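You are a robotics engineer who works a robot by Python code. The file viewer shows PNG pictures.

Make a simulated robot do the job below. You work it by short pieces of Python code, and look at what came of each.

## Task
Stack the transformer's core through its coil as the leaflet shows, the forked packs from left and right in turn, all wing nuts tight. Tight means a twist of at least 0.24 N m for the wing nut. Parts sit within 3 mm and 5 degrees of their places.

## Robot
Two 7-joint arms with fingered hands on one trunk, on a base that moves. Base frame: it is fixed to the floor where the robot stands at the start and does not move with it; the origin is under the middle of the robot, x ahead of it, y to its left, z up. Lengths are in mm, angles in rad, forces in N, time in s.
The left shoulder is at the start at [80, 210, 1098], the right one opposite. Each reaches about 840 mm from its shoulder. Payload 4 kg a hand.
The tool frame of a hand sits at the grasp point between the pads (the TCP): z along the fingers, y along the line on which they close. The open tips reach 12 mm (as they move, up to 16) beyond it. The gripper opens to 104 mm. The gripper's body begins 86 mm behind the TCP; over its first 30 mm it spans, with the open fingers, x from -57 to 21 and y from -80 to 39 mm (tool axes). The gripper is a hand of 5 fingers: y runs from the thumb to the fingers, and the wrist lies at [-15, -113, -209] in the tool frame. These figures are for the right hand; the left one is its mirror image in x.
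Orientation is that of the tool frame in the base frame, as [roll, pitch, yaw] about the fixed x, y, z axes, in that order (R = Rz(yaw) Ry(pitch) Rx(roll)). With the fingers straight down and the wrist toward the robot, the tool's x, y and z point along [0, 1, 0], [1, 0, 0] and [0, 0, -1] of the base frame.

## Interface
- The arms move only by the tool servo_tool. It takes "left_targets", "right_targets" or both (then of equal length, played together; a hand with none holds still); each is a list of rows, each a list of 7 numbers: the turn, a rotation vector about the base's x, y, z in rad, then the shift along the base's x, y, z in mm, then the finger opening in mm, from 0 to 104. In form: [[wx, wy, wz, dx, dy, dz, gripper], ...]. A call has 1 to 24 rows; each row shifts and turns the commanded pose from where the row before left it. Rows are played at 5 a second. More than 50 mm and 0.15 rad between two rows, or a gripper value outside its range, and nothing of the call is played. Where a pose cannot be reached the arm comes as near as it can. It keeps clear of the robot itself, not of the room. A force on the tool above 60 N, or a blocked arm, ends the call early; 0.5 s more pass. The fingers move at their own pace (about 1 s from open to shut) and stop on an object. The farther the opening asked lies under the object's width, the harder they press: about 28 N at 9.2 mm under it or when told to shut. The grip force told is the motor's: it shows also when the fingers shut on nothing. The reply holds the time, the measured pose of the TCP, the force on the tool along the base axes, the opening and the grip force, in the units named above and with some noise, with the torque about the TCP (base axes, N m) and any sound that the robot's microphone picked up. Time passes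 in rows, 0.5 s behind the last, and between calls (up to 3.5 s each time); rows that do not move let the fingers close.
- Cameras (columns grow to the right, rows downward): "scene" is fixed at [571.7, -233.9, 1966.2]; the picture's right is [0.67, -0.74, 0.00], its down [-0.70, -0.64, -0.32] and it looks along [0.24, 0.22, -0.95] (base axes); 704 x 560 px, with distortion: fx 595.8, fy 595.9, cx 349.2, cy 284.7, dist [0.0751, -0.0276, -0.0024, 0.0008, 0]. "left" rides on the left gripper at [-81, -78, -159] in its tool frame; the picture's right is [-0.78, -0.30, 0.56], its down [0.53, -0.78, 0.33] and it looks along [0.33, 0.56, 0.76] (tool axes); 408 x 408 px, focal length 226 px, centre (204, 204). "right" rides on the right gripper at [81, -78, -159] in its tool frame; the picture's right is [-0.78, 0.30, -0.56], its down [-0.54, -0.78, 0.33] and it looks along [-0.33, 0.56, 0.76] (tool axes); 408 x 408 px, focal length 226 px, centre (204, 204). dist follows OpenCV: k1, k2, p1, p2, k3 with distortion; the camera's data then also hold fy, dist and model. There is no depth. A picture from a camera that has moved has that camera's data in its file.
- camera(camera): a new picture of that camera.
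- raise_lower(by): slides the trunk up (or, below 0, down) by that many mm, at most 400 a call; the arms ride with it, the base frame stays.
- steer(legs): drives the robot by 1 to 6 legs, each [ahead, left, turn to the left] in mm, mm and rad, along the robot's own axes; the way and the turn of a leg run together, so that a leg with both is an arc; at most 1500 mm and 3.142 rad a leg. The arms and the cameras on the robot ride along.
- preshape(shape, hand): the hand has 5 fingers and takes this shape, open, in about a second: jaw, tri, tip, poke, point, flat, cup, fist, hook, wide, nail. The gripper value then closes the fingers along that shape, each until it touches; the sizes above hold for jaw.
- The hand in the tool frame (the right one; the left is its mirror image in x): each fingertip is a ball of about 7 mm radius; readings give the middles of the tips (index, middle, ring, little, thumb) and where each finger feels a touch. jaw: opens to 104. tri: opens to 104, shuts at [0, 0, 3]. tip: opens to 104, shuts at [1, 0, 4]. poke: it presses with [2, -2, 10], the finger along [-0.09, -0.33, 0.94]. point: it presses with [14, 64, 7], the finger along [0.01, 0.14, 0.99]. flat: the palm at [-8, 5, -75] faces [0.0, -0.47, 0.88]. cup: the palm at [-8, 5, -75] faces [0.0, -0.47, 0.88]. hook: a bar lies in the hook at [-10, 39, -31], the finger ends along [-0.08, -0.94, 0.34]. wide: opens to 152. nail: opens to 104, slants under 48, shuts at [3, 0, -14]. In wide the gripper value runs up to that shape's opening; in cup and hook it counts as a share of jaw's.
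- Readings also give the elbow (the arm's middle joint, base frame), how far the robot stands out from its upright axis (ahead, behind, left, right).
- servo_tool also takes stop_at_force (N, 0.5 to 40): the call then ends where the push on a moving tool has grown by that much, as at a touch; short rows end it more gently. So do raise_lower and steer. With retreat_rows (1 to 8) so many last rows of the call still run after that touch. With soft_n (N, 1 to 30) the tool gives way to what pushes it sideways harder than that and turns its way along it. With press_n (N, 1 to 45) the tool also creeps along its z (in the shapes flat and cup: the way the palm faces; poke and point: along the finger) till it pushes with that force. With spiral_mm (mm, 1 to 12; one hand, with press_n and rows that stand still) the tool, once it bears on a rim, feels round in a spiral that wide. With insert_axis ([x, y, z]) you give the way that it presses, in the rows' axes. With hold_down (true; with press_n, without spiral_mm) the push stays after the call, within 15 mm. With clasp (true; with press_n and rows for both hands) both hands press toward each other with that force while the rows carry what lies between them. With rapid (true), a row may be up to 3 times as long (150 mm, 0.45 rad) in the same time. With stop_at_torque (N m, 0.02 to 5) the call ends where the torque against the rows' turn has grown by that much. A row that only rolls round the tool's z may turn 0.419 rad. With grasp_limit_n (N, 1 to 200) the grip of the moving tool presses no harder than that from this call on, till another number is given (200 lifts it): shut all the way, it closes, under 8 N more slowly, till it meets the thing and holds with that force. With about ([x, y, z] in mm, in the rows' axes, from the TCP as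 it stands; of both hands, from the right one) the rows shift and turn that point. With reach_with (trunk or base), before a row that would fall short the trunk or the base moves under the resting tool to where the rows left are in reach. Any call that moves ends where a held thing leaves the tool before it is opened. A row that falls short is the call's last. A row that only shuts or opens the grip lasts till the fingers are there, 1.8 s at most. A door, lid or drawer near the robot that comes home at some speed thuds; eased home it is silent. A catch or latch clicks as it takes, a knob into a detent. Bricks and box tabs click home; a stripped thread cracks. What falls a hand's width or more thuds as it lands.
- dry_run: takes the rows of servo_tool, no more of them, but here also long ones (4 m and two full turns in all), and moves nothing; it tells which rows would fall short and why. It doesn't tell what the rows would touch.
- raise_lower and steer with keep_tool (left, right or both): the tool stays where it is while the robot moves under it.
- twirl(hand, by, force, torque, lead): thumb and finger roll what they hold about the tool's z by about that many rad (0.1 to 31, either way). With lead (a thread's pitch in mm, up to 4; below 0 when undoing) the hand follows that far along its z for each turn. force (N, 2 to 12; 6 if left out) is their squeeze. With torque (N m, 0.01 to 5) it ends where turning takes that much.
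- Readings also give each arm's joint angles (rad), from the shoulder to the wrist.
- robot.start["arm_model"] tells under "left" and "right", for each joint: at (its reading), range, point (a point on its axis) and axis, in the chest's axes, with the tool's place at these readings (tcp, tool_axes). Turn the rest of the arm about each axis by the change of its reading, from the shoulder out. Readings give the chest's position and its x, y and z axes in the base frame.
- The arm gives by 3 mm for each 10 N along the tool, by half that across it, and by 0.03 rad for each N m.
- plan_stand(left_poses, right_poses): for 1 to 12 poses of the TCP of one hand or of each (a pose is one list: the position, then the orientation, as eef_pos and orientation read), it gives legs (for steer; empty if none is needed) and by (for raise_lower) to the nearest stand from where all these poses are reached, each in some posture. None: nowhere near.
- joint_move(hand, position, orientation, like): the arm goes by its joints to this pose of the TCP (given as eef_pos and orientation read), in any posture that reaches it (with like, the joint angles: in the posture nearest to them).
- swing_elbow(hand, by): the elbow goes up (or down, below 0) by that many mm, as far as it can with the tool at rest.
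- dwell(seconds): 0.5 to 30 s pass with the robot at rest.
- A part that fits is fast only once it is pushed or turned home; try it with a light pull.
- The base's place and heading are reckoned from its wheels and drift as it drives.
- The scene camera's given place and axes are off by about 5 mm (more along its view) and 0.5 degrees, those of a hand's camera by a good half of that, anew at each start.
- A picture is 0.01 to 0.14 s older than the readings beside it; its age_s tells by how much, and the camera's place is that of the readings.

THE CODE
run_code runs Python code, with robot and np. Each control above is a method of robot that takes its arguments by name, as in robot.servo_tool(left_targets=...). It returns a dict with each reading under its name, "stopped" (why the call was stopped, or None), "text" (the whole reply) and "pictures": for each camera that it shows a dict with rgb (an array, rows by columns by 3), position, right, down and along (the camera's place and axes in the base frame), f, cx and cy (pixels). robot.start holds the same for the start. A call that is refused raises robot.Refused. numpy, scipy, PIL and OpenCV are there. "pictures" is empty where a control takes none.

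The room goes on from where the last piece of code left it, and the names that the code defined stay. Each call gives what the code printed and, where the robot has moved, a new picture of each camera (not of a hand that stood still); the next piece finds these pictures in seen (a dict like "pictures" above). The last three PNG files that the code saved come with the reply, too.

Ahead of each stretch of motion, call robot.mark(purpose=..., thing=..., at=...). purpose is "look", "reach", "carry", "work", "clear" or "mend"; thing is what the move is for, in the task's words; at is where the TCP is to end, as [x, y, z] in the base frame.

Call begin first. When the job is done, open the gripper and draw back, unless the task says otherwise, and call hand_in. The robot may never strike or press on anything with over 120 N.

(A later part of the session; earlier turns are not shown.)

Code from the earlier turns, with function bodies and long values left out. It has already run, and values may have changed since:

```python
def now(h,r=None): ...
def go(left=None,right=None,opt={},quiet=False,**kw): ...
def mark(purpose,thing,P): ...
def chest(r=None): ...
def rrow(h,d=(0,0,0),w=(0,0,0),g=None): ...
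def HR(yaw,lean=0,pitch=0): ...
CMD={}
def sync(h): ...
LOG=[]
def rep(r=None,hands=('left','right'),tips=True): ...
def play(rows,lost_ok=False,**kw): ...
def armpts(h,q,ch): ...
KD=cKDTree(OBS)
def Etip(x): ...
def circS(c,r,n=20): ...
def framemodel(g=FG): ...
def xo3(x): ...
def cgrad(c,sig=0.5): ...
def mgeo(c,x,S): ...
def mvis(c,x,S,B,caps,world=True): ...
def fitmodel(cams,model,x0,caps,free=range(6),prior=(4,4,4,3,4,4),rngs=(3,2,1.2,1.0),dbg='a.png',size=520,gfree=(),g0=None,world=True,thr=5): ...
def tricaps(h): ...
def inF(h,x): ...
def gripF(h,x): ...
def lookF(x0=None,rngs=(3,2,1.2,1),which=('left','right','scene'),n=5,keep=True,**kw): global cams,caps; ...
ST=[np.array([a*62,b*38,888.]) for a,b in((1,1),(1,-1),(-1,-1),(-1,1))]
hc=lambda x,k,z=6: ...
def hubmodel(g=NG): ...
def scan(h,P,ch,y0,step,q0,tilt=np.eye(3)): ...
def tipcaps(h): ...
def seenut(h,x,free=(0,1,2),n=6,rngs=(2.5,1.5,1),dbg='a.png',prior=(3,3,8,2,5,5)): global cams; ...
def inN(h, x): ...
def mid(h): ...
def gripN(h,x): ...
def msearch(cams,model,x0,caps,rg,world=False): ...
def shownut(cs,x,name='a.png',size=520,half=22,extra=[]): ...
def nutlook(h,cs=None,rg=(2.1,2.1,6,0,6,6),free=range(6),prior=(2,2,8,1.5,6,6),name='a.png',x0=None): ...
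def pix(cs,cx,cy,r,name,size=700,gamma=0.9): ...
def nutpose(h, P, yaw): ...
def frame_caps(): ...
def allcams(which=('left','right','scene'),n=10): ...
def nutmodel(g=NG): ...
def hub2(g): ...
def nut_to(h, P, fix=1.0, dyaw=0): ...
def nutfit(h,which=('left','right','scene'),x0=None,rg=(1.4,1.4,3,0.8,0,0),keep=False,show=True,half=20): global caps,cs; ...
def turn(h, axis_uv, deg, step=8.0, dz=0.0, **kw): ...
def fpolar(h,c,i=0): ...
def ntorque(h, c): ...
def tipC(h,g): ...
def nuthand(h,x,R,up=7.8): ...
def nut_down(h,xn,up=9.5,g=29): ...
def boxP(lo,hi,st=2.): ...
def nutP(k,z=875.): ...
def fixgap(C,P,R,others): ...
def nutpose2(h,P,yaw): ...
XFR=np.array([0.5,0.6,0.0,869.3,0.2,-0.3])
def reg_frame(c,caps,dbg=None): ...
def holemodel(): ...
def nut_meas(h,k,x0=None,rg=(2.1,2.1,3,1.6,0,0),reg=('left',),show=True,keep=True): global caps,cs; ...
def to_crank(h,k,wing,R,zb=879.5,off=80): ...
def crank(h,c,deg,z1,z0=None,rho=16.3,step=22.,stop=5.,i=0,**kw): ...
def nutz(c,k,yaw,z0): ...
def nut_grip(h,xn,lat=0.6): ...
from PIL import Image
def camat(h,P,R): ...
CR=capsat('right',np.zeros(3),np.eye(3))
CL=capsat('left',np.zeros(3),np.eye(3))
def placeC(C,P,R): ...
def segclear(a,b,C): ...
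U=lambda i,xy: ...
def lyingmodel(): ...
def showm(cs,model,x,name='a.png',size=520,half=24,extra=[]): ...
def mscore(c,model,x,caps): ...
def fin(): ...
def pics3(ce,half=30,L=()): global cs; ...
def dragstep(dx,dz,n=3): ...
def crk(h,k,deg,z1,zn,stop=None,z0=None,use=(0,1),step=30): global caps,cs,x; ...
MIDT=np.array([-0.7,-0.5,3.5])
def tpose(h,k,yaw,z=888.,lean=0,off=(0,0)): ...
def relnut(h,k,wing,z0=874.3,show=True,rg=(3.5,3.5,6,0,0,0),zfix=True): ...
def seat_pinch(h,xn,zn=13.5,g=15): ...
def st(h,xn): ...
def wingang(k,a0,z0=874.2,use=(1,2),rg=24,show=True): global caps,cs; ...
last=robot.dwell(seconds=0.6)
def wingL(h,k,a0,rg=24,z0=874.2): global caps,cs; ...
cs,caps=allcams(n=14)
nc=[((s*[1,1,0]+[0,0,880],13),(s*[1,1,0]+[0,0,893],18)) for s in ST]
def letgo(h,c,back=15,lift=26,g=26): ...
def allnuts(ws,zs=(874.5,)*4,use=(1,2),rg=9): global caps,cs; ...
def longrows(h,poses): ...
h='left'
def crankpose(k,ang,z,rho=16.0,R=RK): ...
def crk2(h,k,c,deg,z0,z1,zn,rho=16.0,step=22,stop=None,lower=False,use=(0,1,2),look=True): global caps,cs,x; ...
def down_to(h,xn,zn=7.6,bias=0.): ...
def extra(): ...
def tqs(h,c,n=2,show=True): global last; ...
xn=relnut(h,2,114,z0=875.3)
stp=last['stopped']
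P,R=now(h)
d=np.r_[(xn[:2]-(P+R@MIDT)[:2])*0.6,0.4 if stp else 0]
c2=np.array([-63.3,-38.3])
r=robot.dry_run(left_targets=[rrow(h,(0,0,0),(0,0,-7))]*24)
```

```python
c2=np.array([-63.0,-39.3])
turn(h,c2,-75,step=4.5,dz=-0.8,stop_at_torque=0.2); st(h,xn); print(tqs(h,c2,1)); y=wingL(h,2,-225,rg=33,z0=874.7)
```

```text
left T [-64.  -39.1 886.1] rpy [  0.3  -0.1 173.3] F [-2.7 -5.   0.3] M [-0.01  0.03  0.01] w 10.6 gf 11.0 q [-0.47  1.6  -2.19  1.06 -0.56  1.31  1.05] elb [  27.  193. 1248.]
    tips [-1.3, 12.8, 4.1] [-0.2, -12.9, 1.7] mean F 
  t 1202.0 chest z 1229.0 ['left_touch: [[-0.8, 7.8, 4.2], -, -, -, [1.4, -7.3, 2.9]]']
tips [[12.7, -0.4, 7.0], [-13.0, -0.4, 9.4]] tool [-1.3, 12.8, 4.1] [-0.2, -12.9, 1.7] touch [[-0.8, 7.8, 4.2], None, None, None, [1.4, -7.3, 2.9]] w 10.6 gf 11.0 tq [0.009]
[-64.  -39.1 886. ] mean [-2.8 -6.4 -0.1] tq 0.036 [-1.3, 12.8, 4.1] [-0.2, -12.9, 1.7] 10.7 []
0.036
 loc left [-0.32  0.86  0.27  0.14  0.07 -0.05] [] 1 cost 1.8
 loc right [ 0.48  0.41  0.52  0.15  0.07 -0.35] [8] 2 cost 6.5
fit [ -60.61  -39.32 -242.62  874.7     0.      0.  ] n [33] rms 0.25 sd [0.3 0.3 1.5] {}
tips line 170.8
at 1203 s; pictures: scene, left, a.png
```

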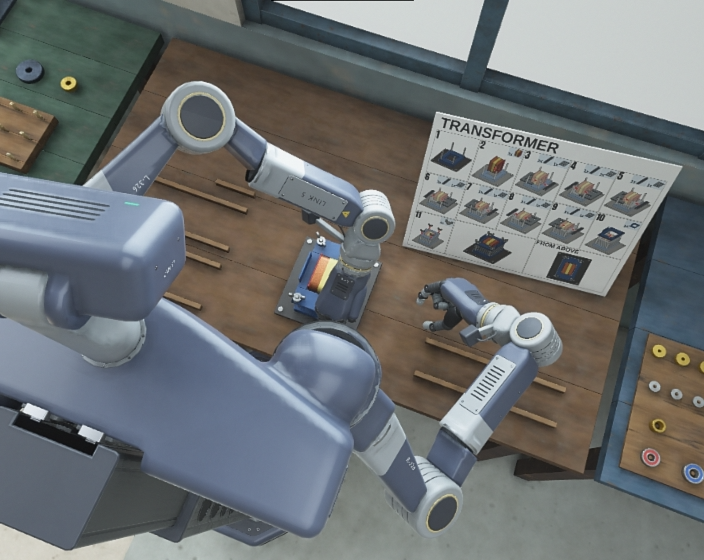

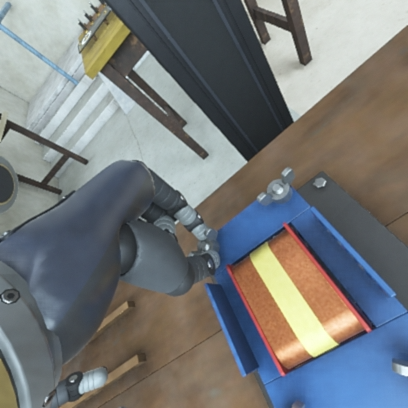

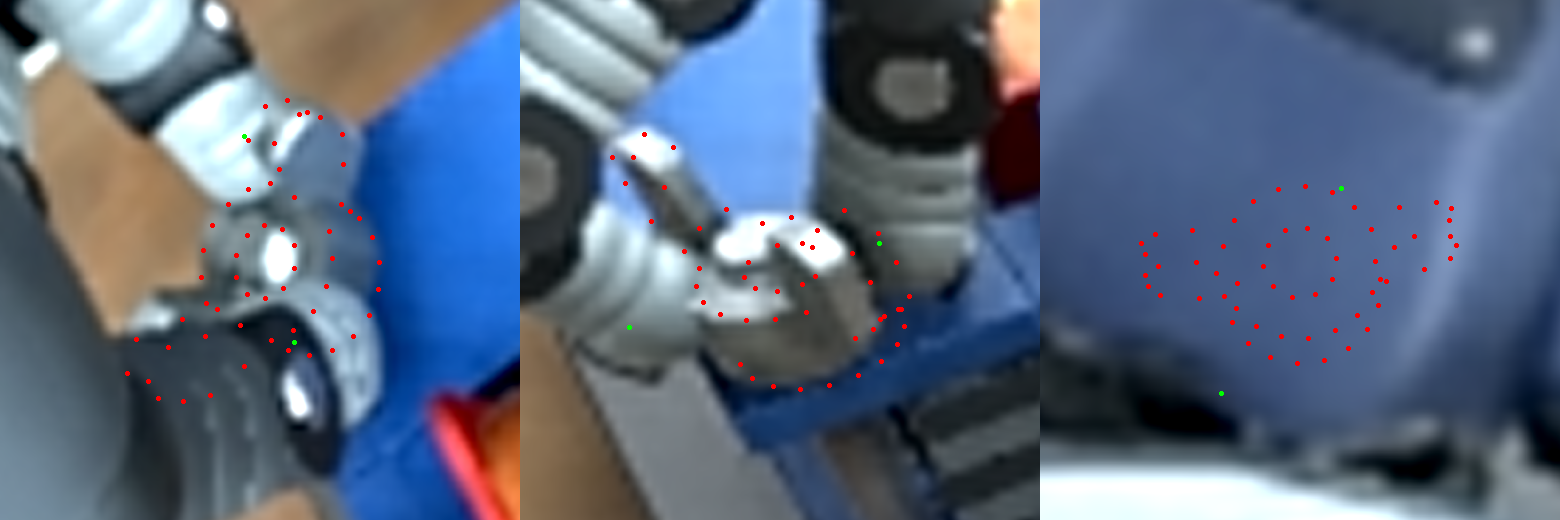

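```python
r=robot.dry_run(left_targets=[rrow(h,(0,0,0),(0,0,-8))]*24); print(r['text'][:400]); print([l for l in LOG[-1][2].split('\n') if 'allow' in l])
QR=placeC(CR,*now('right')); AR=armpts('right',last['right_joint angles'],chest()); print(AR.round())
FA=np.array([np.r_[AR[3]+(AR[5]-AR[3])*t_,50] for t_ in np.linspace(0,1,8)]+[np.r_[AR[1]+(AR[3]-AR[1])*t_,60] for t_ in np.linspace(0,1,8)]); QR=np.vstack([QR,FA])
print(' '.join('%d:%.0f'%(y,(np.linalg.norm(placeC(CL,*tpose('left',2,y,z=882))[:,None,:3]-QR[None,:,:3],axis=2)-CL[:,None,3]-QR[None,:,3]).min()) for y in range(-180,-381,-15)))
```

```text
every row is in reach
left fingertips at the last pose, as now bent (base frame): [[802.0, -2.0, 882.0], [788.0, 7.0, 945.0], [785.0, 23.0, 952.0], [784.0, 35.0, 957.0], [777.0, -2.0, 884.0]]
["left joints allow a turn about the tool's z of: [2.269, -1.571]"]
[[-243. -116. 1294.]
 [-243. -115. 1224.]
 [-260. -171. 1156.]
 [-317. -294.  994.]
 [-223. -313. 1016.]
 [ -32. -382. 1030.]
 [ -12. -331.  986.]]
-180:125 -195:114 -210:106 -225:94 -240:71 -255:57 -270:55 -285:64 -300:44 -315:34 -330:35 -345:46 -360:64 -375:65
at 1203 s; pictures: scene
```

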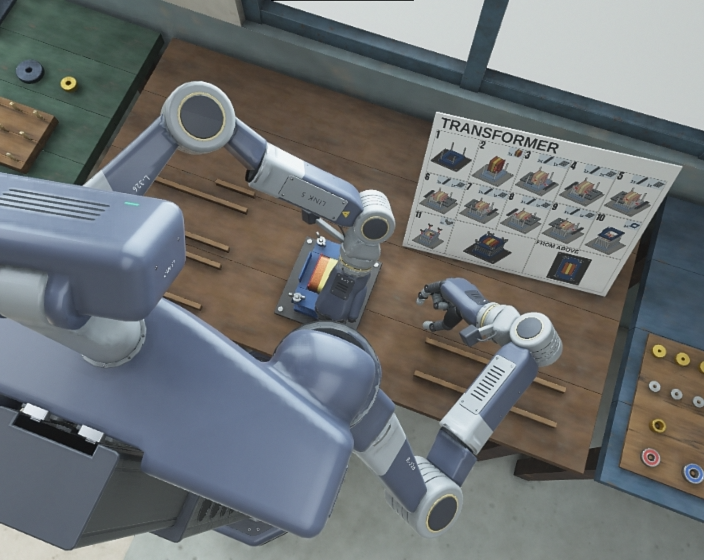

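```python
play({h:[rrow(h,(-0.4,-0.9,-0.2))]},quiet=True,gain=1)
c2=np.array([-63.8,-39.6])
turn(h,c2,-85,step=4.5,stop_at_torque=0.22); st(h,xn); print(tqs(h,c2,1)); y=wingL(h,2,-310,rg=33,z0=874.6)
```

```text
left T [-62.6 -38.6 886.3] rpy [ 0.1 -0.3 88.2] F [ 1.7 -2.  -0.2] M [-0.01 -0.01  0.04] w 11.8 gf 5.8 q [-0.85  1.63 -2.28  0.98 -1.03  1.68  0.06] elb [ -39.   99. 1255.]
    tips [-1.4, 10.9, 4.2] [-1.8, -14.7, 3.3] mean F 
  t 1207.1 chest z 1228.2 ['left_touch: [[-1.8, 6.2, 3.5], -, -, -, [-0.2, -9.7, 3.0]]']
tips [[11.1, -3.0, 7.1], [-14.5, -3.0, 7.9]] tool [-1.4, 10.9, 4.2] [-1.8, -14.7, 3.3] touch [[-1.8, 6.2, 3.5], None, None, None, [-0.2, -9.7, 3.0]] w 11.8 gf 5.8 tq [0.037]
[-62.5 -38.6 886.1] mean [ 1.9 -1.4  0.3] tq 0.014 [-0.8, 9.6, 4.5] [-1.8, -14.7, 3.3] 11.0 []
0.014
 loc left [ 0.81  0.82 -0.15  0.12 -0.08 -0.3 ] [8] 1 cost 5.4
 loc right [ 0.51  0.36  0.56  0.15  0.06 -0.34] [8] 2 cost 6.1
fit [ -63.53  -37.21 -276.9   874.6     0.      0.  ] n [25] rms 0.23 sd [0.3 0.4 3.4] {}
tips line 90.7
at 1209 s; pictures: scene, left, a.png
```

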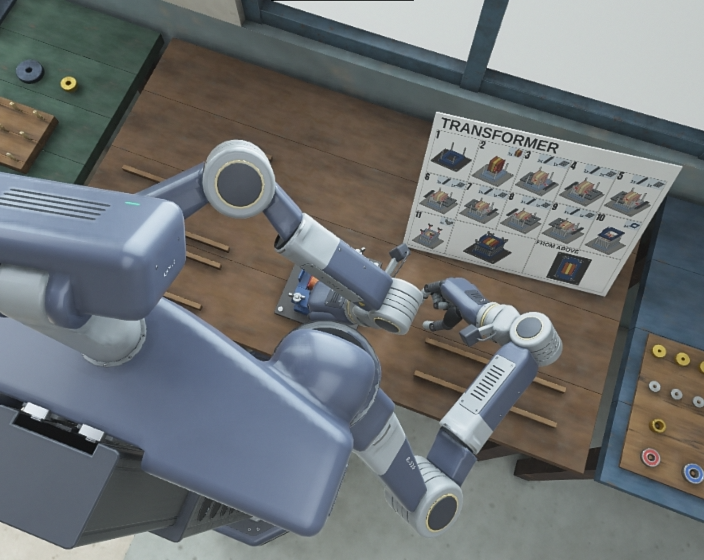

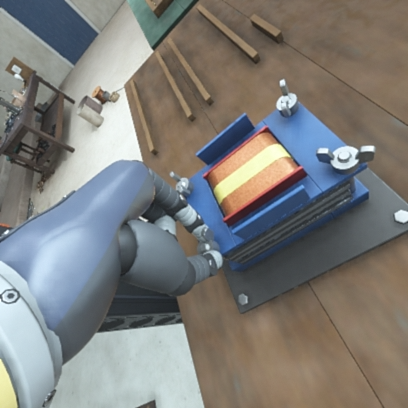

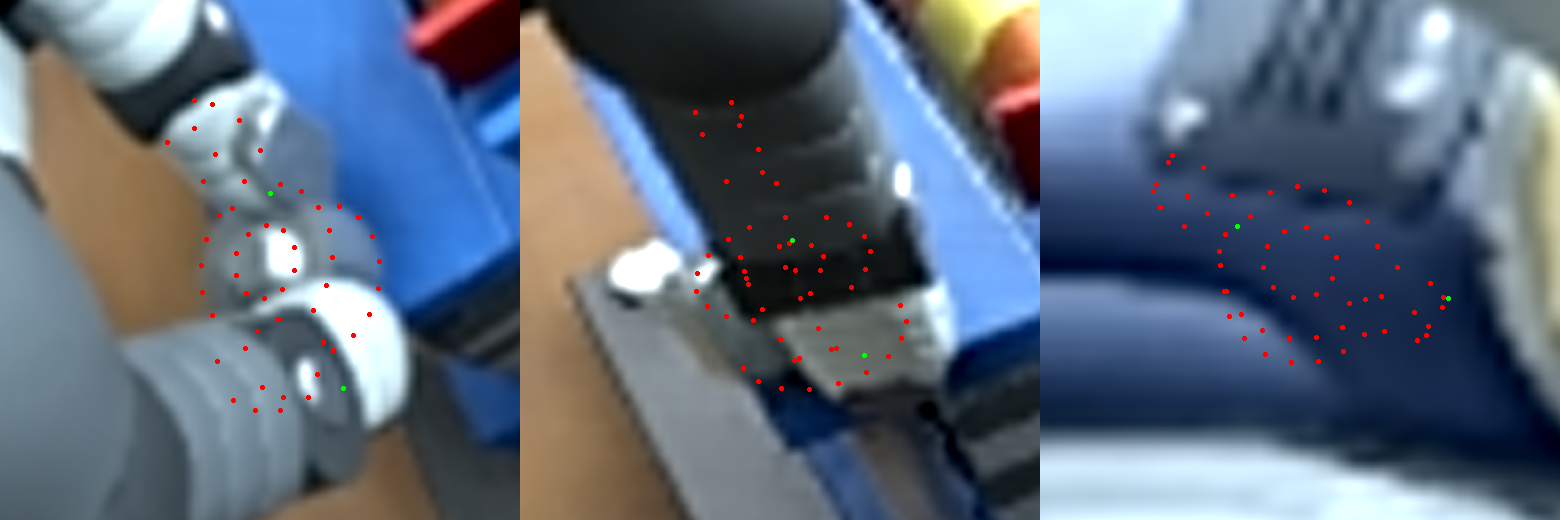

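```python
y=msearch(cs[:2],nutmodel,np.r_[ST[2][:2],-315,874.6,0,0],caps,(0,0,12,1.6,0,0)); y=fitmodel(cs[:2],nutmodel,y,caps,free=(2,3),rngs=(1,0.8),world=False,dbg=None,thr=4)
xf=fitmodel(cs[:2],framemodel,XFR,caps+nc,rngs=(3,2,1.2,1),prior=(2,2,0.4,1.5,0.4,0.4),dbg=None)
r=robot.dry_run(left_targets=[rrow(h,(0,0,0),(0,0,-5))]*24); print(r['text'][:300])
c2=np.array([-62.8,-38.6])
turn(h,c2,-70,step=4.0,stop_at_torque=0.22); st(h,xn); print(tqs(h,c2,1)); y=wingL(h,2,-378,rg=12,z0=874.4)
```

```text
fit [ -62.    -38.   -318.09  876.56    0.      0.  ] n [39, 3] rms 0.29 sd [1.7 0.4] {}
fit [ -0.73   1.41   0.02 868.69   0.28  -0.37] n [230, 205] rms 0.33 sd [0.1 0.1 0.1 0.2 0.1 0.2] {}
every row is in reach
left fingertips at the last pose, as now bent (base frame): [[800.0, -5.0, 882.0], [790.0, 7.0, 944.0], [792.0, 23.0, 951.0], [793.0, 35.0, 957.0], [776.0, 0.0, 883.0]]
left T [-64.3 -39.9 887.4] rpy [ 0.5  0.  18.5] F [ 0.6 -2.9  0.9] M [ 0.01 -0.    0.15] w 11.4 gf 11.3 q [-0.77  1.71 -2.24  1.53 -1.73  1.48 -0.5 ] elb [ -27.  118. 1281.]
    tips [-1.1, 11.3, 4.2] [-1.0, -12.7, 2.4] mean F 
  t 1216.7 chest z 1228.4 ['left_touch: [[-2.4, 9.0, 4.0], -, -, -, [1.4, -9.9, 3.1]]']
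tips [[10.8, -2.0, 8.2], [-13.2, -2.0, 10.0]] tool [-1.1, 11.3, 4.2] [-1.0, -12.7, 2.4] touch [[-2.4, 9.0, 4.0], None, None, None, [1.4, -9.9, 3.1]] w 11.4 gf 11.3 tq [0.151]
[-64.3 -39.9 887.4] mean [ 0.5 -2.2  1. ] tq 0.156 [-1.1, 11.3, 4.2] [-1.0, -12.7, 2.4] 10.9 []
0.156
 loc left [ 1.61  0.85  0.55  0.16 -0.14 -0.21] [15] 2 cost 8.8
 loc right [ 0.45  0.32  0.59  0.15  0.07 -0.34] [8] 2 cost 5.7
fit [ -62.49  -37.28 -368.54  874.4     0.      0.  ] n [31] rms 0.28 sd [0.3 0.2 3.7] {}
tips line 18.2
at 1217 s; pictures: scene, left, a.png
```

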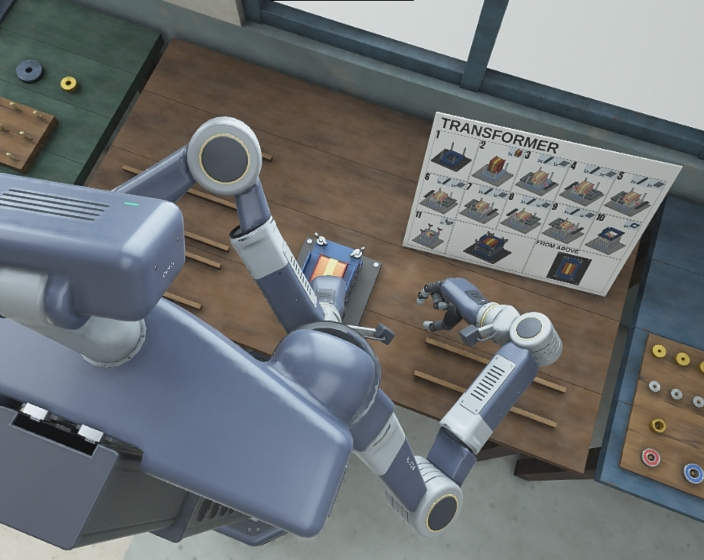

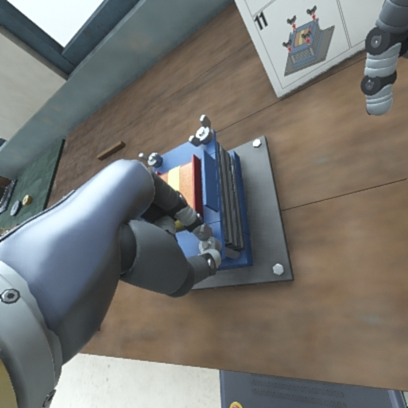

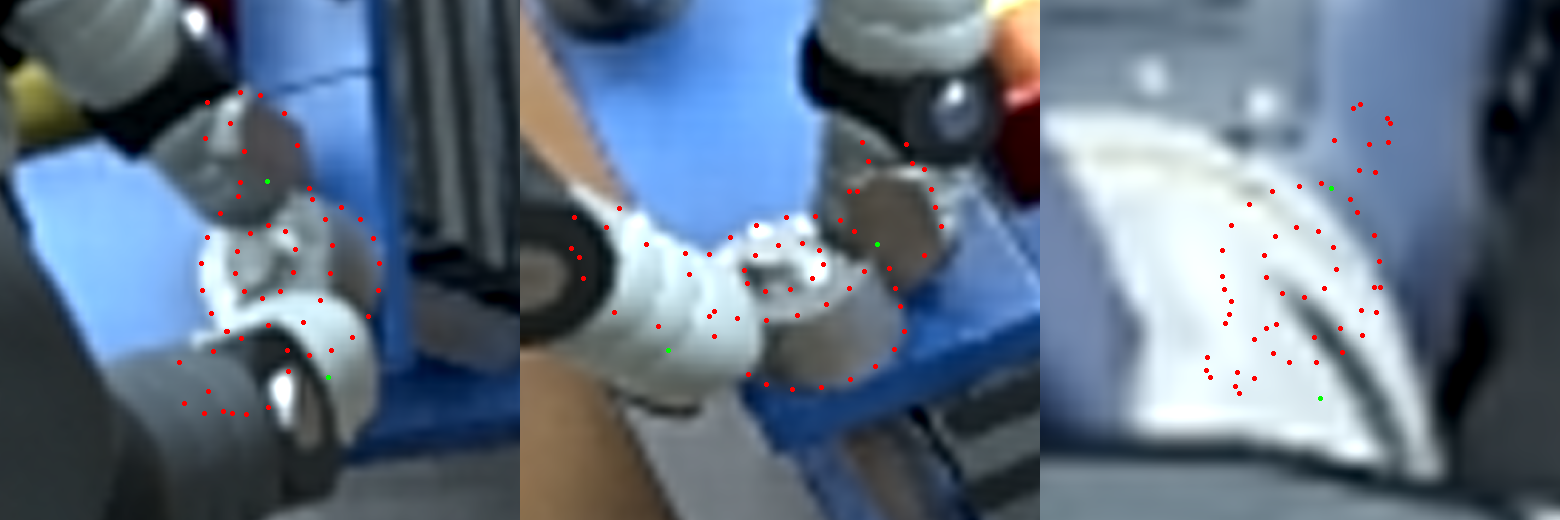

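```python
r=robot.dry_run(left_targets=[rrow(h,(0,0,0),(0,0,-4))]*24); print(r['text'][:200])
c2=np.array([-63.6,-39.2])
turn(h,c2,-46,step=2.2,dz=-0.8,stop_at_torque=0.23); st(h,xn); print(tqs(h,c2,2)); y=wingL(h,2,-385,rg=18,z0=874.4)
```

```text
every row is in reach
left fingertips at the last pose, as now bent (base frame): [[796.0, -12.0, 882.0], [796.0, 5.0, 944.0], [809.0, 15.0, 951.0], [819.0, 22.0, 957.0], [783.0, 8.0, 884.0]]
left T [-62.  -36.  886.5] rpy [  0.3   0.  -27.8] F [1.9 2.2 2. ] M [ 0.02 -0.05  0.24] w 8.5 gf 10.9 q [-0.54  1.76 -2.28  1.86 -2.26  1.16 -0.91] elb [  12.  180. 1295.]
    tips [-1.1, 11.3, 4.2] [-7.8, -11.3, 2.0] mean F 
  t 1224.6 chest z 1228.4 ['left_touch: [[-2.6, 10.5, 3.6], -, -, -, [-3.9, -12.2, -2.2]]']
tips [[12.0, -1.1, 7.3], [-11.6, -1.1, 9.5]] tool [-1.1, 11.3, 4.2] [-7.8, -11.3, 2.0] touch [[-2.6, 10.5, 3.6], None, None, None, [-3.9, -12.2, -2.2]] w 8.5 gf 10.9 tq [0.239]
[-62.  -36.  886.5] mean [1.9 2.2 0.7] tq 0.275 [-1.1, 11.3, 4.2] [-7.8, -11.3, 2.0] 10.4 []
[-62.  -36.  886.5] mean [2.4 2.6 1.1] tq 0.307 [-1.1, 11.3, 4.2] [-8.1, -9.9, 1.7] 10.8 []
0.291
 loc left [ 0.88  0.24  0.23  0.08 -0.15 -0.11] [34] 2 cost 4.6
 loc right [ 0.47  0.37  0.48  0.13  0.06 -0.31] [8] 2 cost 5.8
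fit [ -61.52  -38.22 -390.99  874.4     0.      0.  ] n [22] rms 0.24 sd [0.5 0.3 3.4] {}
tips line -9.5
at 1226 s; pictures: scene, left, a.png
```

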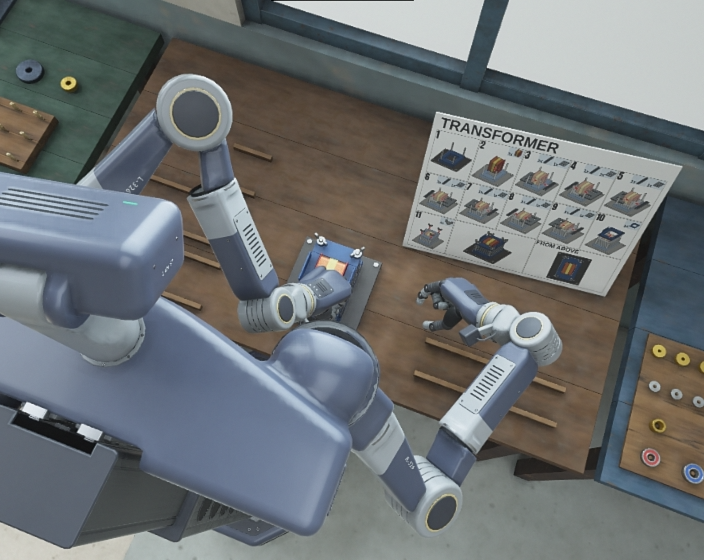

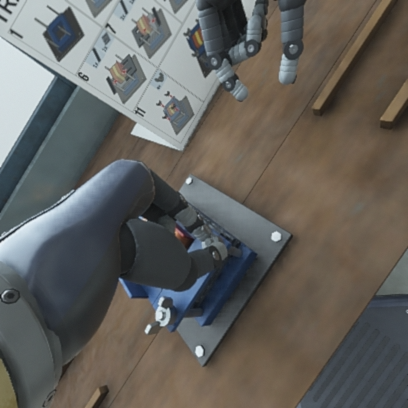

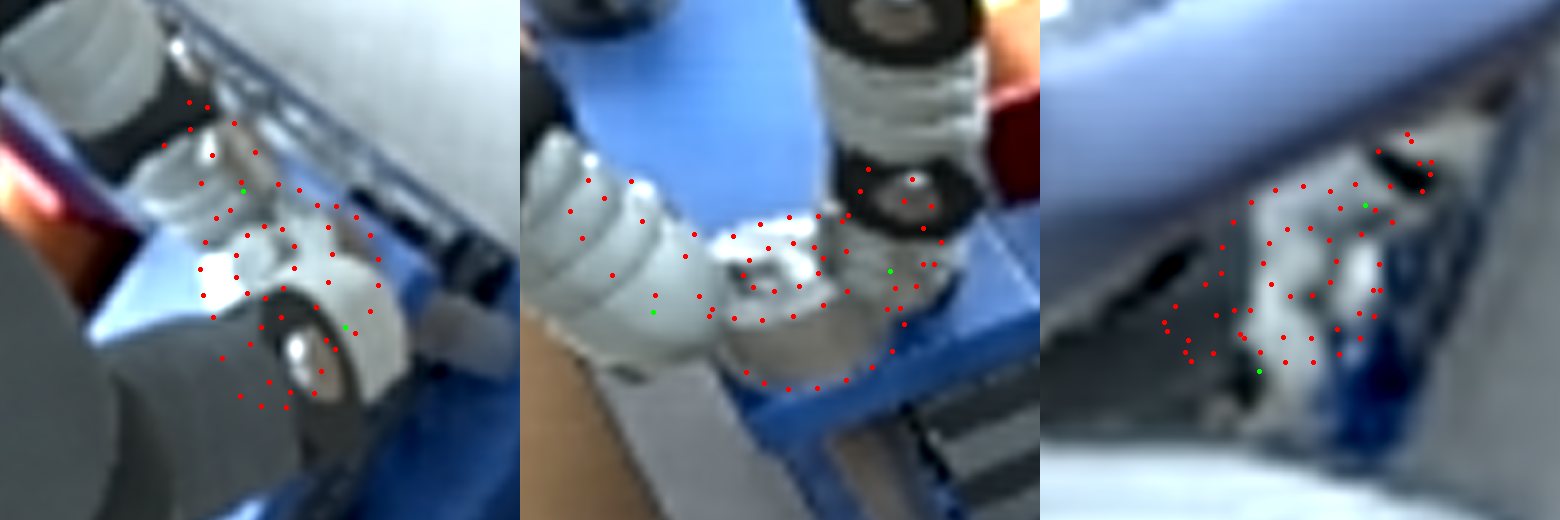

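```python
c2=np.array([-62.8,-37.6])
turn(h,c2,-16,step=1.2,stop_at_torque=0.11,grasp_limit_n=12); st(h,xn); print(tqs(h,c2,2)); y=wingL(h,2,-395,rg=12,z0=874.4)
```

```text
left T [-61.1 -33.8 885.9] rpy [  0.7   0.1 -28.5] F [1.7 2.  0.9] M [ 0.03 -0.09  0.35] w 7.9 gf 12.0 q [-0.53  1.76 -2.28  1.86 -2.26  1.15 -0.93] elb [  16.  183. 1290.]
    tips [-4.0, 9.8, 5.3] [-10.1, -11.0, 2.3] mean F 
  t 1226.6 chest z 1228.4 ['left_touch: [[-6.2, 8.8, 4.9], -, -, -, [-6.1, -11.6, -0.9]]', 'stopped in row 4 (left hand): the torque grew by the amount asked; the commanded pose is now the measured one']
tips [[10.1, -1.0, 5.5], [-11.6, -1.0, 8.5]] tool [-4.0, 9.8, 5.3] [-10.1, -11.0, 2.3] touch [[-6.2, 8.8, 4.9], None, None, None, [-6.1, -11.6, -0.9]] w 7.9 gf 12.0 tq [0.347]
[-61.1 -33.8 885.9] mean [2.  2.  0.6] tq 0.356 [-4.0, 9.8, 5.3] [-10.1, -11.0, 2.3] 12.1 []
[-61.1 -33.8 885.9] mean [2.1 2.5 0.8] tq 0.358 [-4.0, 9.8, 5.3] [-10.1, -11.0, 2.3] 11.7 []
0.357
 loc left [ 0.46 -0.24 -0.02 -0.   -0.07 -0.17] [34] 2 cost 5.3
 loc right [ 0.47  0.39  0.53  0.15  0.07 -0.33] [8] 2 cost 6.3
fit [ -61.01  -38.43 -401.    874.4     0.      0.  ] n [18] rms 0.17 sd [0.4 0.2 3.4] {}
tips line -12.0
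at 1228 s; pictures: scene, a.png
```

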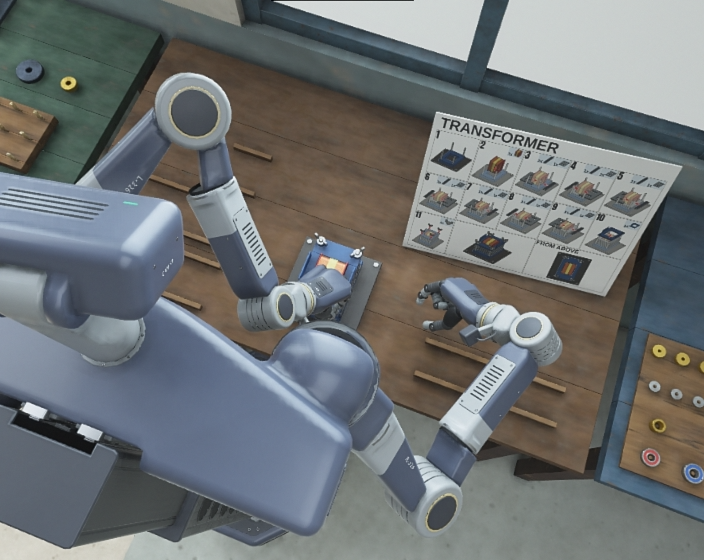

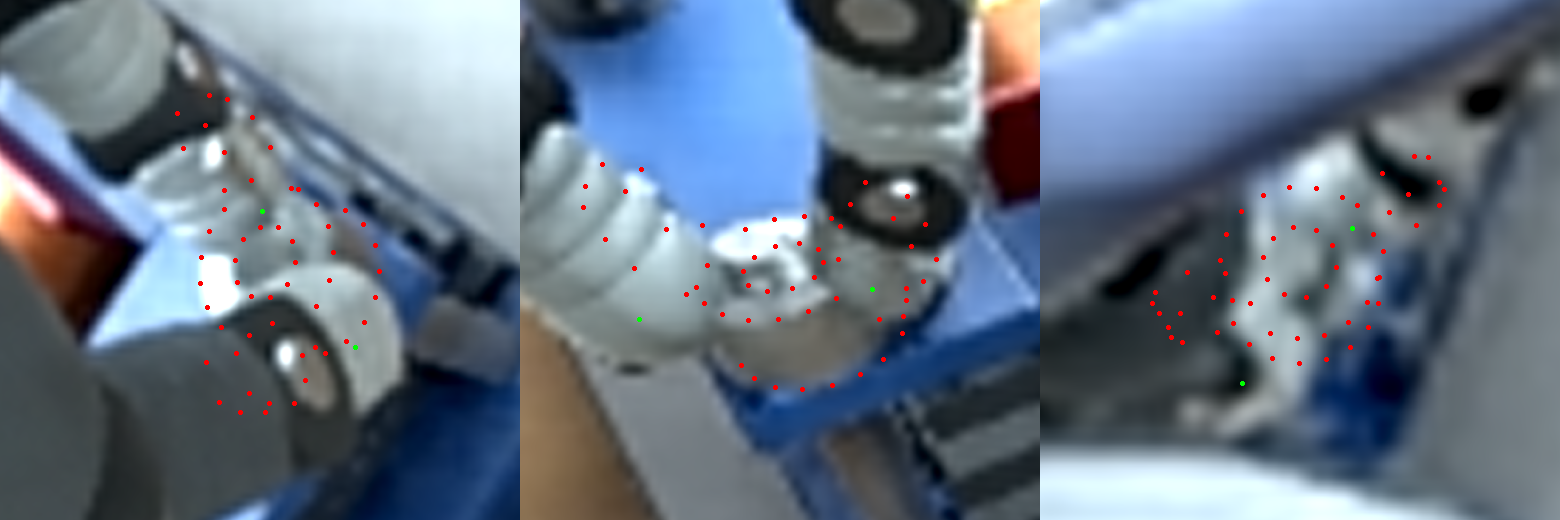

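```python
mark('clear','wing nut (tight)',now(h)[0]+[0,0,30])
letgo(h,[-62.5,-37.6],back=17)
N4=allnuts([-130,-61,-35,-93],zs=(875.2,875.2,874.8,875),use=(0,1,2),rg=12); shownut(cs,N4[2],half=28)
sync(h)
seq=[]
for k,y0,y1 in ((1,-12,-60),(3,-45,-95),(0,-82,-130)): seq+=[tpose(h,k,y0,z=915),tpose(h,k,y0,z=883),tpose(h,k,(y0+y1)/2,z=883),tpose(h,k,y1,z=883),tpose(h,k,y1+25,z=915)]
print(robot.dry_run(left_targets=longrows(h,seq))['text'][:400])
```

```text
track err left [-1.  -1.9  0.6] [-0.17  0.   -0.67]
left T [-62.5 -38.2 912.5] rpy [ 0.6  0.1 -1.2] F [-0.2  0.2  0.3] M [-0.01 -0.03 -0.01] w 29.9 gf 0.0 q [-0.63  1.75 -2.14  1.73 -1.95  1.45 -0.72] elb [  -3.  155. 1290.]
    tips [-0.3, 21.2, 2.9] [-0.9, -21.1, 2.7] mean F 
  t 1230.2 chest z 1227.6 []
 loc left [ 1.41  1.2   0.57  0.25 -0.2  -0.17] [21] 2 cost 10.9
 loc right [ 0.41  0.34  0.54  0.14  0.08 -0.32] [8] 2 cost 6.0
fit [  62.     38.   -116.88  874.47    0.      0.  ] n [54, 77] rms 0.37 sd [1.1 0.4] {}
fit [ 62.   -38.   -41.93 874.6    0.     0.  ] n [68, 69, 58] rms 0.36 sd [2.1 0.2] {}
fit [-62.   -38.   -43.99 874.13   0.     0.  ] n [63, 67, 3] rms 0.35 sd [1.2 0.2] {}
fit [-62.    38.   -81.98 875.1    0.     0.  ] n [66, 1] rms 0.4 sd [1.3 0.2] {}
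left hand would fall short: row 11, 12, 13, 14, 15 (row 11: the arm would meet the robot's body; short by 30.0 mm and 0.052 rad; another posture of the arm reaches the last pose; with reach_with the robot looks for a place from which the rows are in reach)
left fingertips at the last pose, as now bent (base frame): [[883.0, 93.0, 915.0], [890.0, 119.0, 966.0], [905.0, 124.0, 975.0], [916.0, 127.0,
at 1230 s; pictures: scene, left, a.png
```

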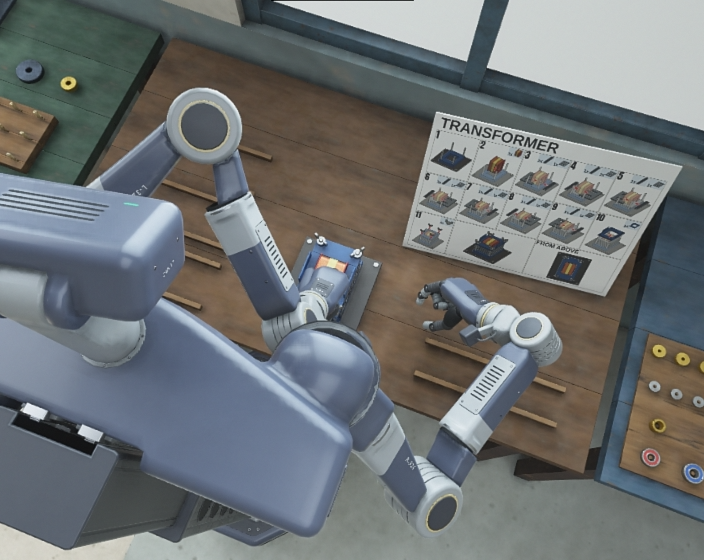

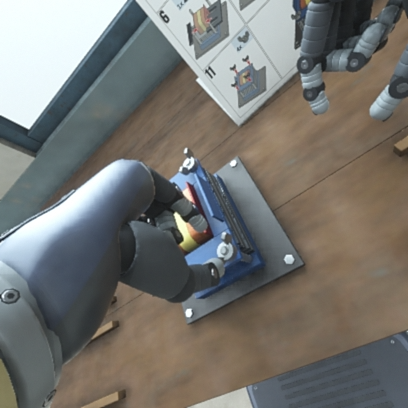

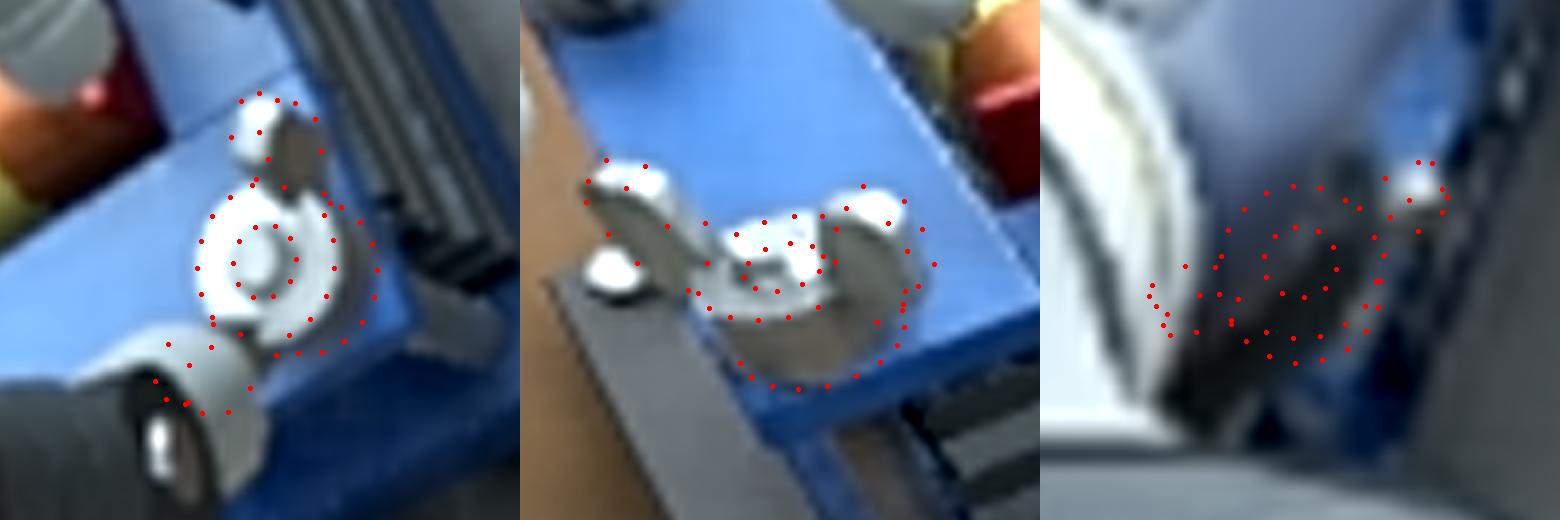

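```python
def wingfit(k,a0,use,z0=874.6,rg=30):
    cc=[cs[i] for i in use]; y=msearch(cc,nutmodel,np.r_[ST[k][:2],a0,z0,0,0],caps,(0.7,0.7,rg,0.8,0,0)); return fitmodel(cc,nutmodel,y,caps,free=(0,1,2,3),rngs=(1,0.8),world=False,dbg=None,thr=4,prior=(1,1,20,1,1,1))
rowsI=[]
for k,a0 in ((0,-125),(1,-55),(3,-90)):
    ys=[]
    for i in (1,2):
        try: ys.append(wingfit(k,a0,(i,)))
        except Exception as e_: print(k,i,'hidden'); ys.append(np.r_[ST[k][:2],a0,874.6,0,0])
    ims=[]
    for i,y in zip((1,2),ys): shownut([cs[i]],y,half=26,size=400); ims.append(np.array(Image.open('a.png')))
    rowsI.append(np.vstack(ims))
Image.fromarray(np.hstack(rowsI)).save('a.png')
```

```text
fit [  61.53   38.74 -115.07  875.17    0.      0.  ] n [89] rms 0.27 sd [0.4 0.8 0.9 0.5] {}
fit [  61.42   37.29 -114.71  874.68    0.      0.  ] n [85] rms 0.29 sd [0.4 0.3 2.  0.8] {}
fit [ 61.71 -37.43 -44.78 874.62   0.     0.  ] n [89] rms 0.4 sd [0.5 0.7 2.6 0.6] {}
fit [ 61.61 -38.09 -36.35 873.92   0.     0.  ] n [76] rms 0.26 sd [0.4 0.3 1.7 0.9] {}
fit [-62.88  37.32 -82.47 875.39   0.     0.  ] n [82] rms 0.26 sd [0.1 0.7 1.1 0.4] {}
fit [-61.26  39.73 -99.49 875.45   0.     0.  ] n [5] rms 0.26 sd [0.9 1.1 6.3 0.9] {}
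at 1230 s; pictures: a.png
```

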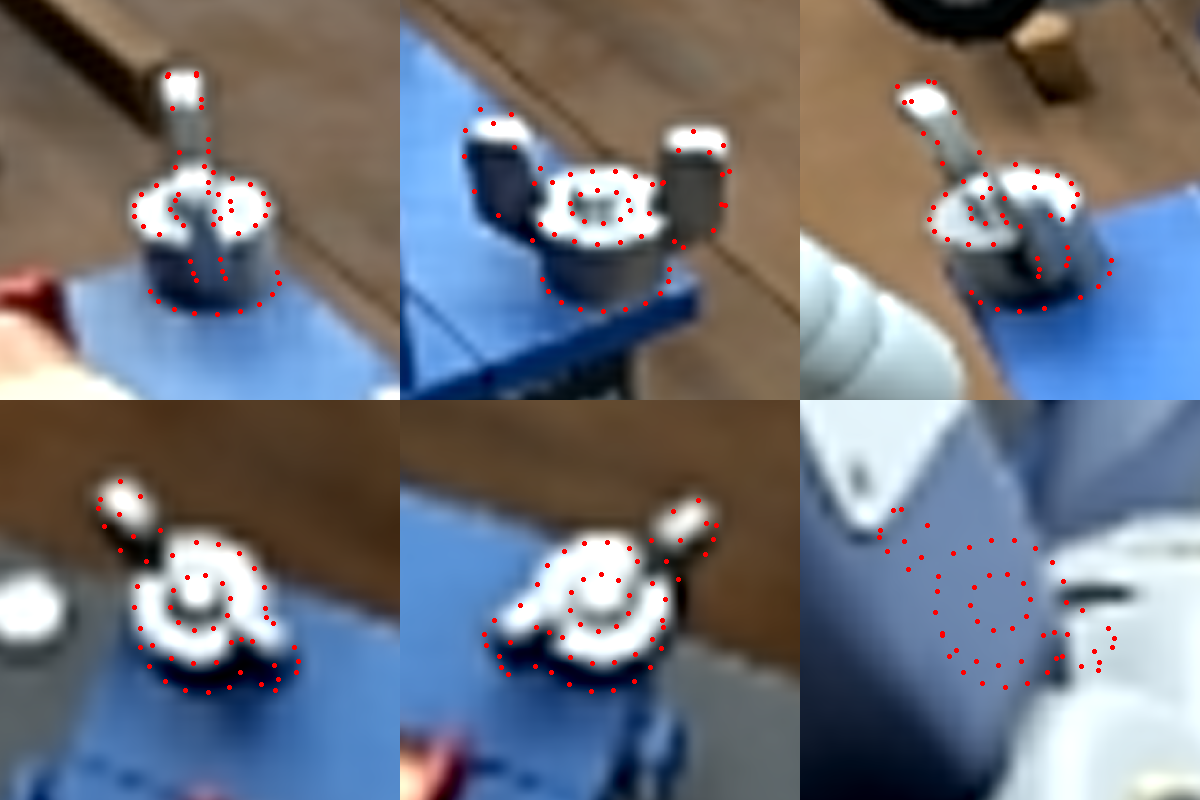

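```python
import io,contextlib
def wq(k,a0,use,rg=9):
    with contextlib.redirect_stdout(io.StringIO()):
        try: return round(float(wingfit(k,a0,use,rg=rg)[2]),1)
        except Exception: return None
def wall4(a,uses):
    global cs,caps
    with contextlib.redirect_stdout(io.StringIO()): cs,caps=allcams(n=12)
    o=[[wq(k,a[k],(i,)) for i in uses[k]] for k in range(4)]; print(last['clock'],o); return o
US=[(1,2),(0,1,2),(0,1),(1,)]
W0=wall4([-115,-40,-44,-82],US)
for i in range(2):
    last=robot.dwell(seconds=8); print(extra()); wall4([-115,-40,-44,-82],US)
```

```text
1230.2 [[-115.3, -115.4], [-35.7, -36.3, -36.4], [-47.2, -46.3], [-83.3]]
[]
1238.2 [[-114.5, -115.5], [-38.4, -37.3, -36.1], [-47.5, -46.2], [-84.3]]
[]
1246.2 [[-115.1, -115.5], [-38.3, -37.7, -36.4], [-48.1, -46.1], [-84.3]]
at 1246 s; pictures: scene
```

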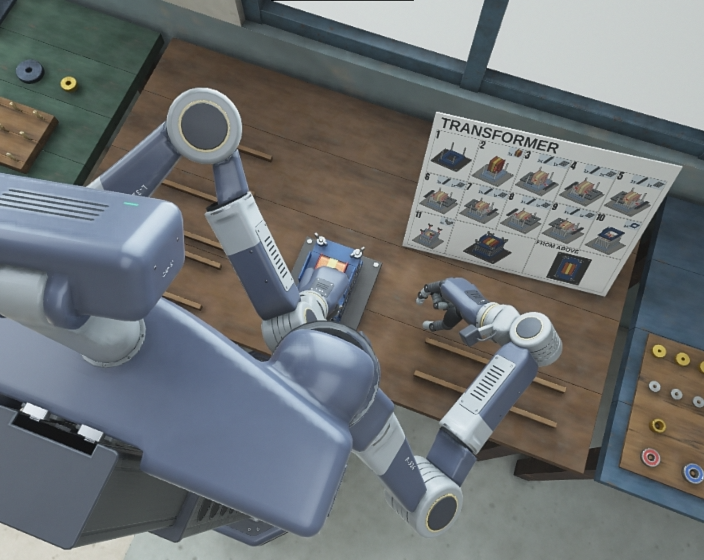

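```python
sync(h)
for order in (((0,-247,-306),(1,-345,-420),(3,-395,-456)),((0,-247,-306),(3,-395,-456),(1,-345,-420)),((1,-345,-420),(3,-395,-456),(0,-247,-306))):
    seq=[]; yp=-361; kp=2
    for k,y0,y1 in order:
        Pm=(tpose(h,k,y0,z=925)[0]+tpose(h,kp,yp,z=925)[0])/2
        seq+=[(Pm,HR((yp+y0)/2)),tpose(h,k,y0,z=915),tpose(h,k,y0,z=883),tpose(h,k,(y0+y1)/2,z=883),tpose(h,k,y1,z=883),tpose(h,k,y1+25,z=915)]; yp=y1+25; kp=k
    print(order,robot.dry_run(left_targets=longrows(h,seq))['text'][:220])
for k,ys in ((0,range(-240,-311,-15)),(1,range(-345,-426,-15)),(3,range(-390,-466,-15))):
    print(k,' '.join('%d:%.0f/%.0f'%(y,(np.linalg.norm(placeC(CL,*tpose('left',k,y,z=882))[:,None,:3]-QR[None,:,:3],axis=2)-CL[:,None,3]-QR[None,:,3]).min(),(KD.query(placeC(CL,*tpose('left',k,y,z=882))[:,:3])[0]-CL[:,3]).min()) for y in ys))
```

```text
((0, -247, -306), (1, -345, -420), (3, -395, -456)) every row is in reach
left fingertips at the last pose, as now bent (base frame): [[779.0, 53.0, 915.0], [770.0, 78.0, 966.0], [780.0, 91.0, 975.0], [787.0, 99.0, 981.0], [751.0, 85.0, 916.0]]
((0, -247, -306), (3, -395, -456), (1, -345, -420)) every row is in reach
left fingertips at the last pose, as now bent (base frame): [[929.0, 39.0, 915.0], [907.0, 53.0, 966.0], [907.0, 70.0, 975.0], [908.0, 81.0, 981.0], [888.0, 48.0, 916.0]]
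((1, -345, -420), (3, -395, -456), (0, -247, -306)) every row is in reach
left fingertips at the last pose, as now bent (base frame): [[876.0, 135.0, 915.0], [871.0, 109.0, 966.0], [856.0, 103.0, 975.0], [846.0, 99.0, 981.0], [884.0, 94.0, 916.0]]
0 -240:144/114 -255:140/102 -270:137/106 -285:141/122 -300:136/142
1 -345:88/102 -360:102/92 -375:104/87 -390:93/87 -405:80/92 -420:70/99
3 -390:125/219 -405:148/222 -420:164/228 -435:166/232 -450:172/230 -465:170/233
at 1246 s; pictures: scene
```

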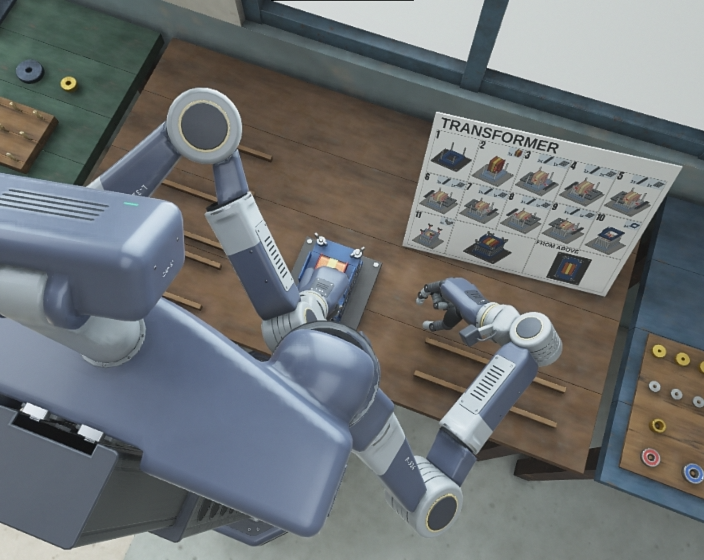

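```python
def hover(k,yaw,yprev):
    sync(h); P0,R0=CMD[h]; A=tpose(h,k,yaw,z=902); mark('reach','wing nut (to retighten it)',A[0]-[0,0,19]); Pm=(P0+A[0])/2; Pm[2]=927; e_=(A[0]-P0)*[0.06,0.06,0]
    go(left=[(P0+e_+[0,0,9],HR(yprev+0.1*(yaw-yprev)),24),(Pm,HR((yaw+yprev)/2),21),(A[0]-e_+[0,0,13],HR(yaw-0.06*(yaw-yprev)),21),A+(21,)],vmax=20,wmax=0.135,rnd=15)
hover(0,-247,-361); xn=relnut(h,0,-115,z0=874.8)
```

```text
track err left [ 0.4 -0.1 -0.8] [ 0.39  0.35 -0.  ]
left T [ 61.6  38.1 904.7] rpy [  0.2  -0.5 113. ] F [-0.2  0.3 -0.3] M [ 0.01 -0.01 -0.01] w 21.6 gf 0.1 q [-0.44  1.53 -2.    0.87 -1.25  1.86  0.11] elb [  31.  205. 1220.]
    tips [0.0, 18.4, 4.0] [0.2, -18.0, 2.8] mean F 
  t 1250.1 chest z 1227.0 []
fit [  60.29   34.79 -114.24  874.8     0.      0.  ] n [56] rms 0.34 sd [0.3 0.3 2.4] {}
[[21.0, -2.4, 26.1], [-15.4, -2.4, 26.9]]
at 1250 s; pictures: scene, left, a.png
```

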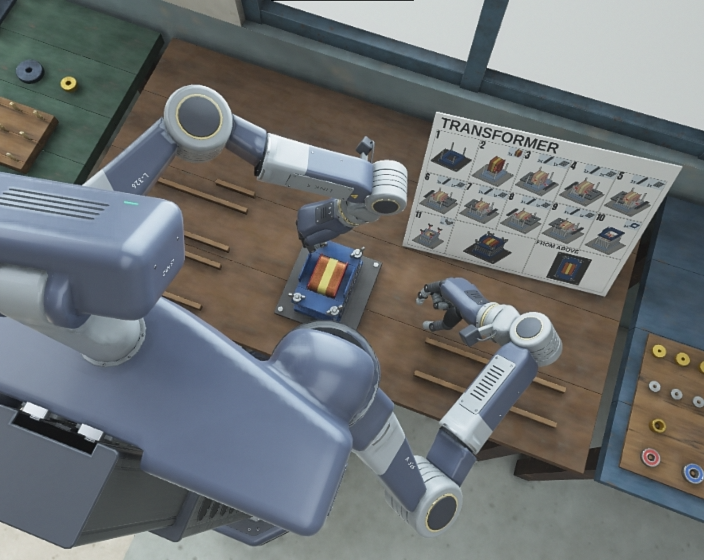

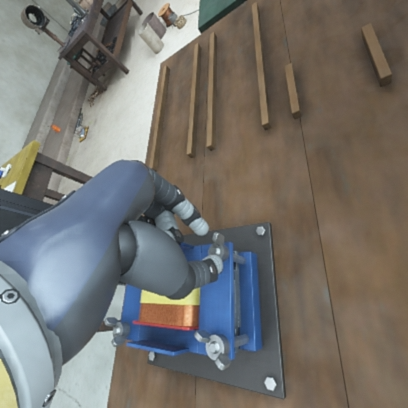

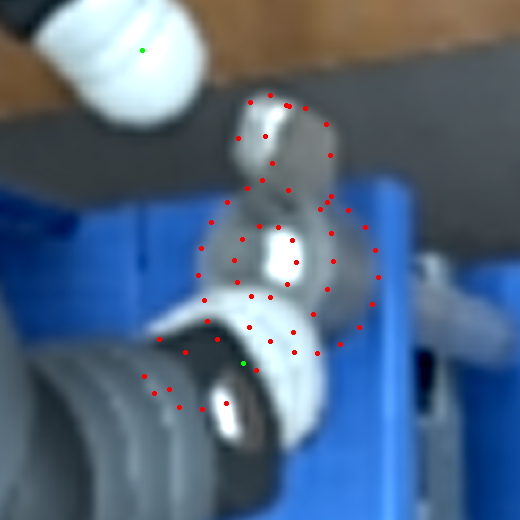

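```python
def retight(k,xn,deg=-70,zn=7.8,bias=0.):
    down_to(h,xn,zn=zn,bias=bias); stp=last['stopped']
    if inN(h,xn)[:,2].mean()>9.6: print('too high'); return None
    P,R=now(h); d=np.r_[(xn[:2]-(P+R@MIDT)[:2])*0.6,0.4 if stp else 0]
    play({h:[rrow(h,d),rrow(h,g=0)]},grasp_limit_n=11,quiet=True); st(h,xn)
    c=(xn[:2]+mid(h)[:2])/2; mark('work','wing nut (retighten it)',now(h)[0])
    turn(h,c,deg,step=3.5,stop_at_torque=0.26); st(h,xn); return c
def topup(c,target=0.39,deg=-24,step=1.5):
    t0=ntorque(h,c)[0]; turn(h,c,deg,step=step,stop_at_torque=float(np.clip(target-t0,0.05,0.3)),grasp_limit_n=12); st(h,xn); return tqs(h,c,1)
c=retight(0,xn); y=wingL(h,0,-130,rg=18,z0=874.8)
```

```text
[  0.3   0.5 -11. ]
None
tips [[19.5, 1.0, 9.4], [-16.9, 1.0, 10.4]] tool [0.0, 18.4, 4.0] [0.2, -18.0, 2.8] touch None w 21.6 gf 0.0 tq [-0.002]
too high
 loc left [ 0.23  0.95 -0.29  0.11 -0.05 -0.15] [31] 2 cost 3.4
 loc right [ 0.5   0.39  0.49  0.14  0.07 -0.35] [8] 2 cost 5.4
fit [  61.16   37.79 -117.01  874.8     0.      0.  ] n [77] rms 0.3 sd [0.2 0.2 1.7] {}
tips line 112.7
at 1252 s; pictures: scene, left, a.png
```

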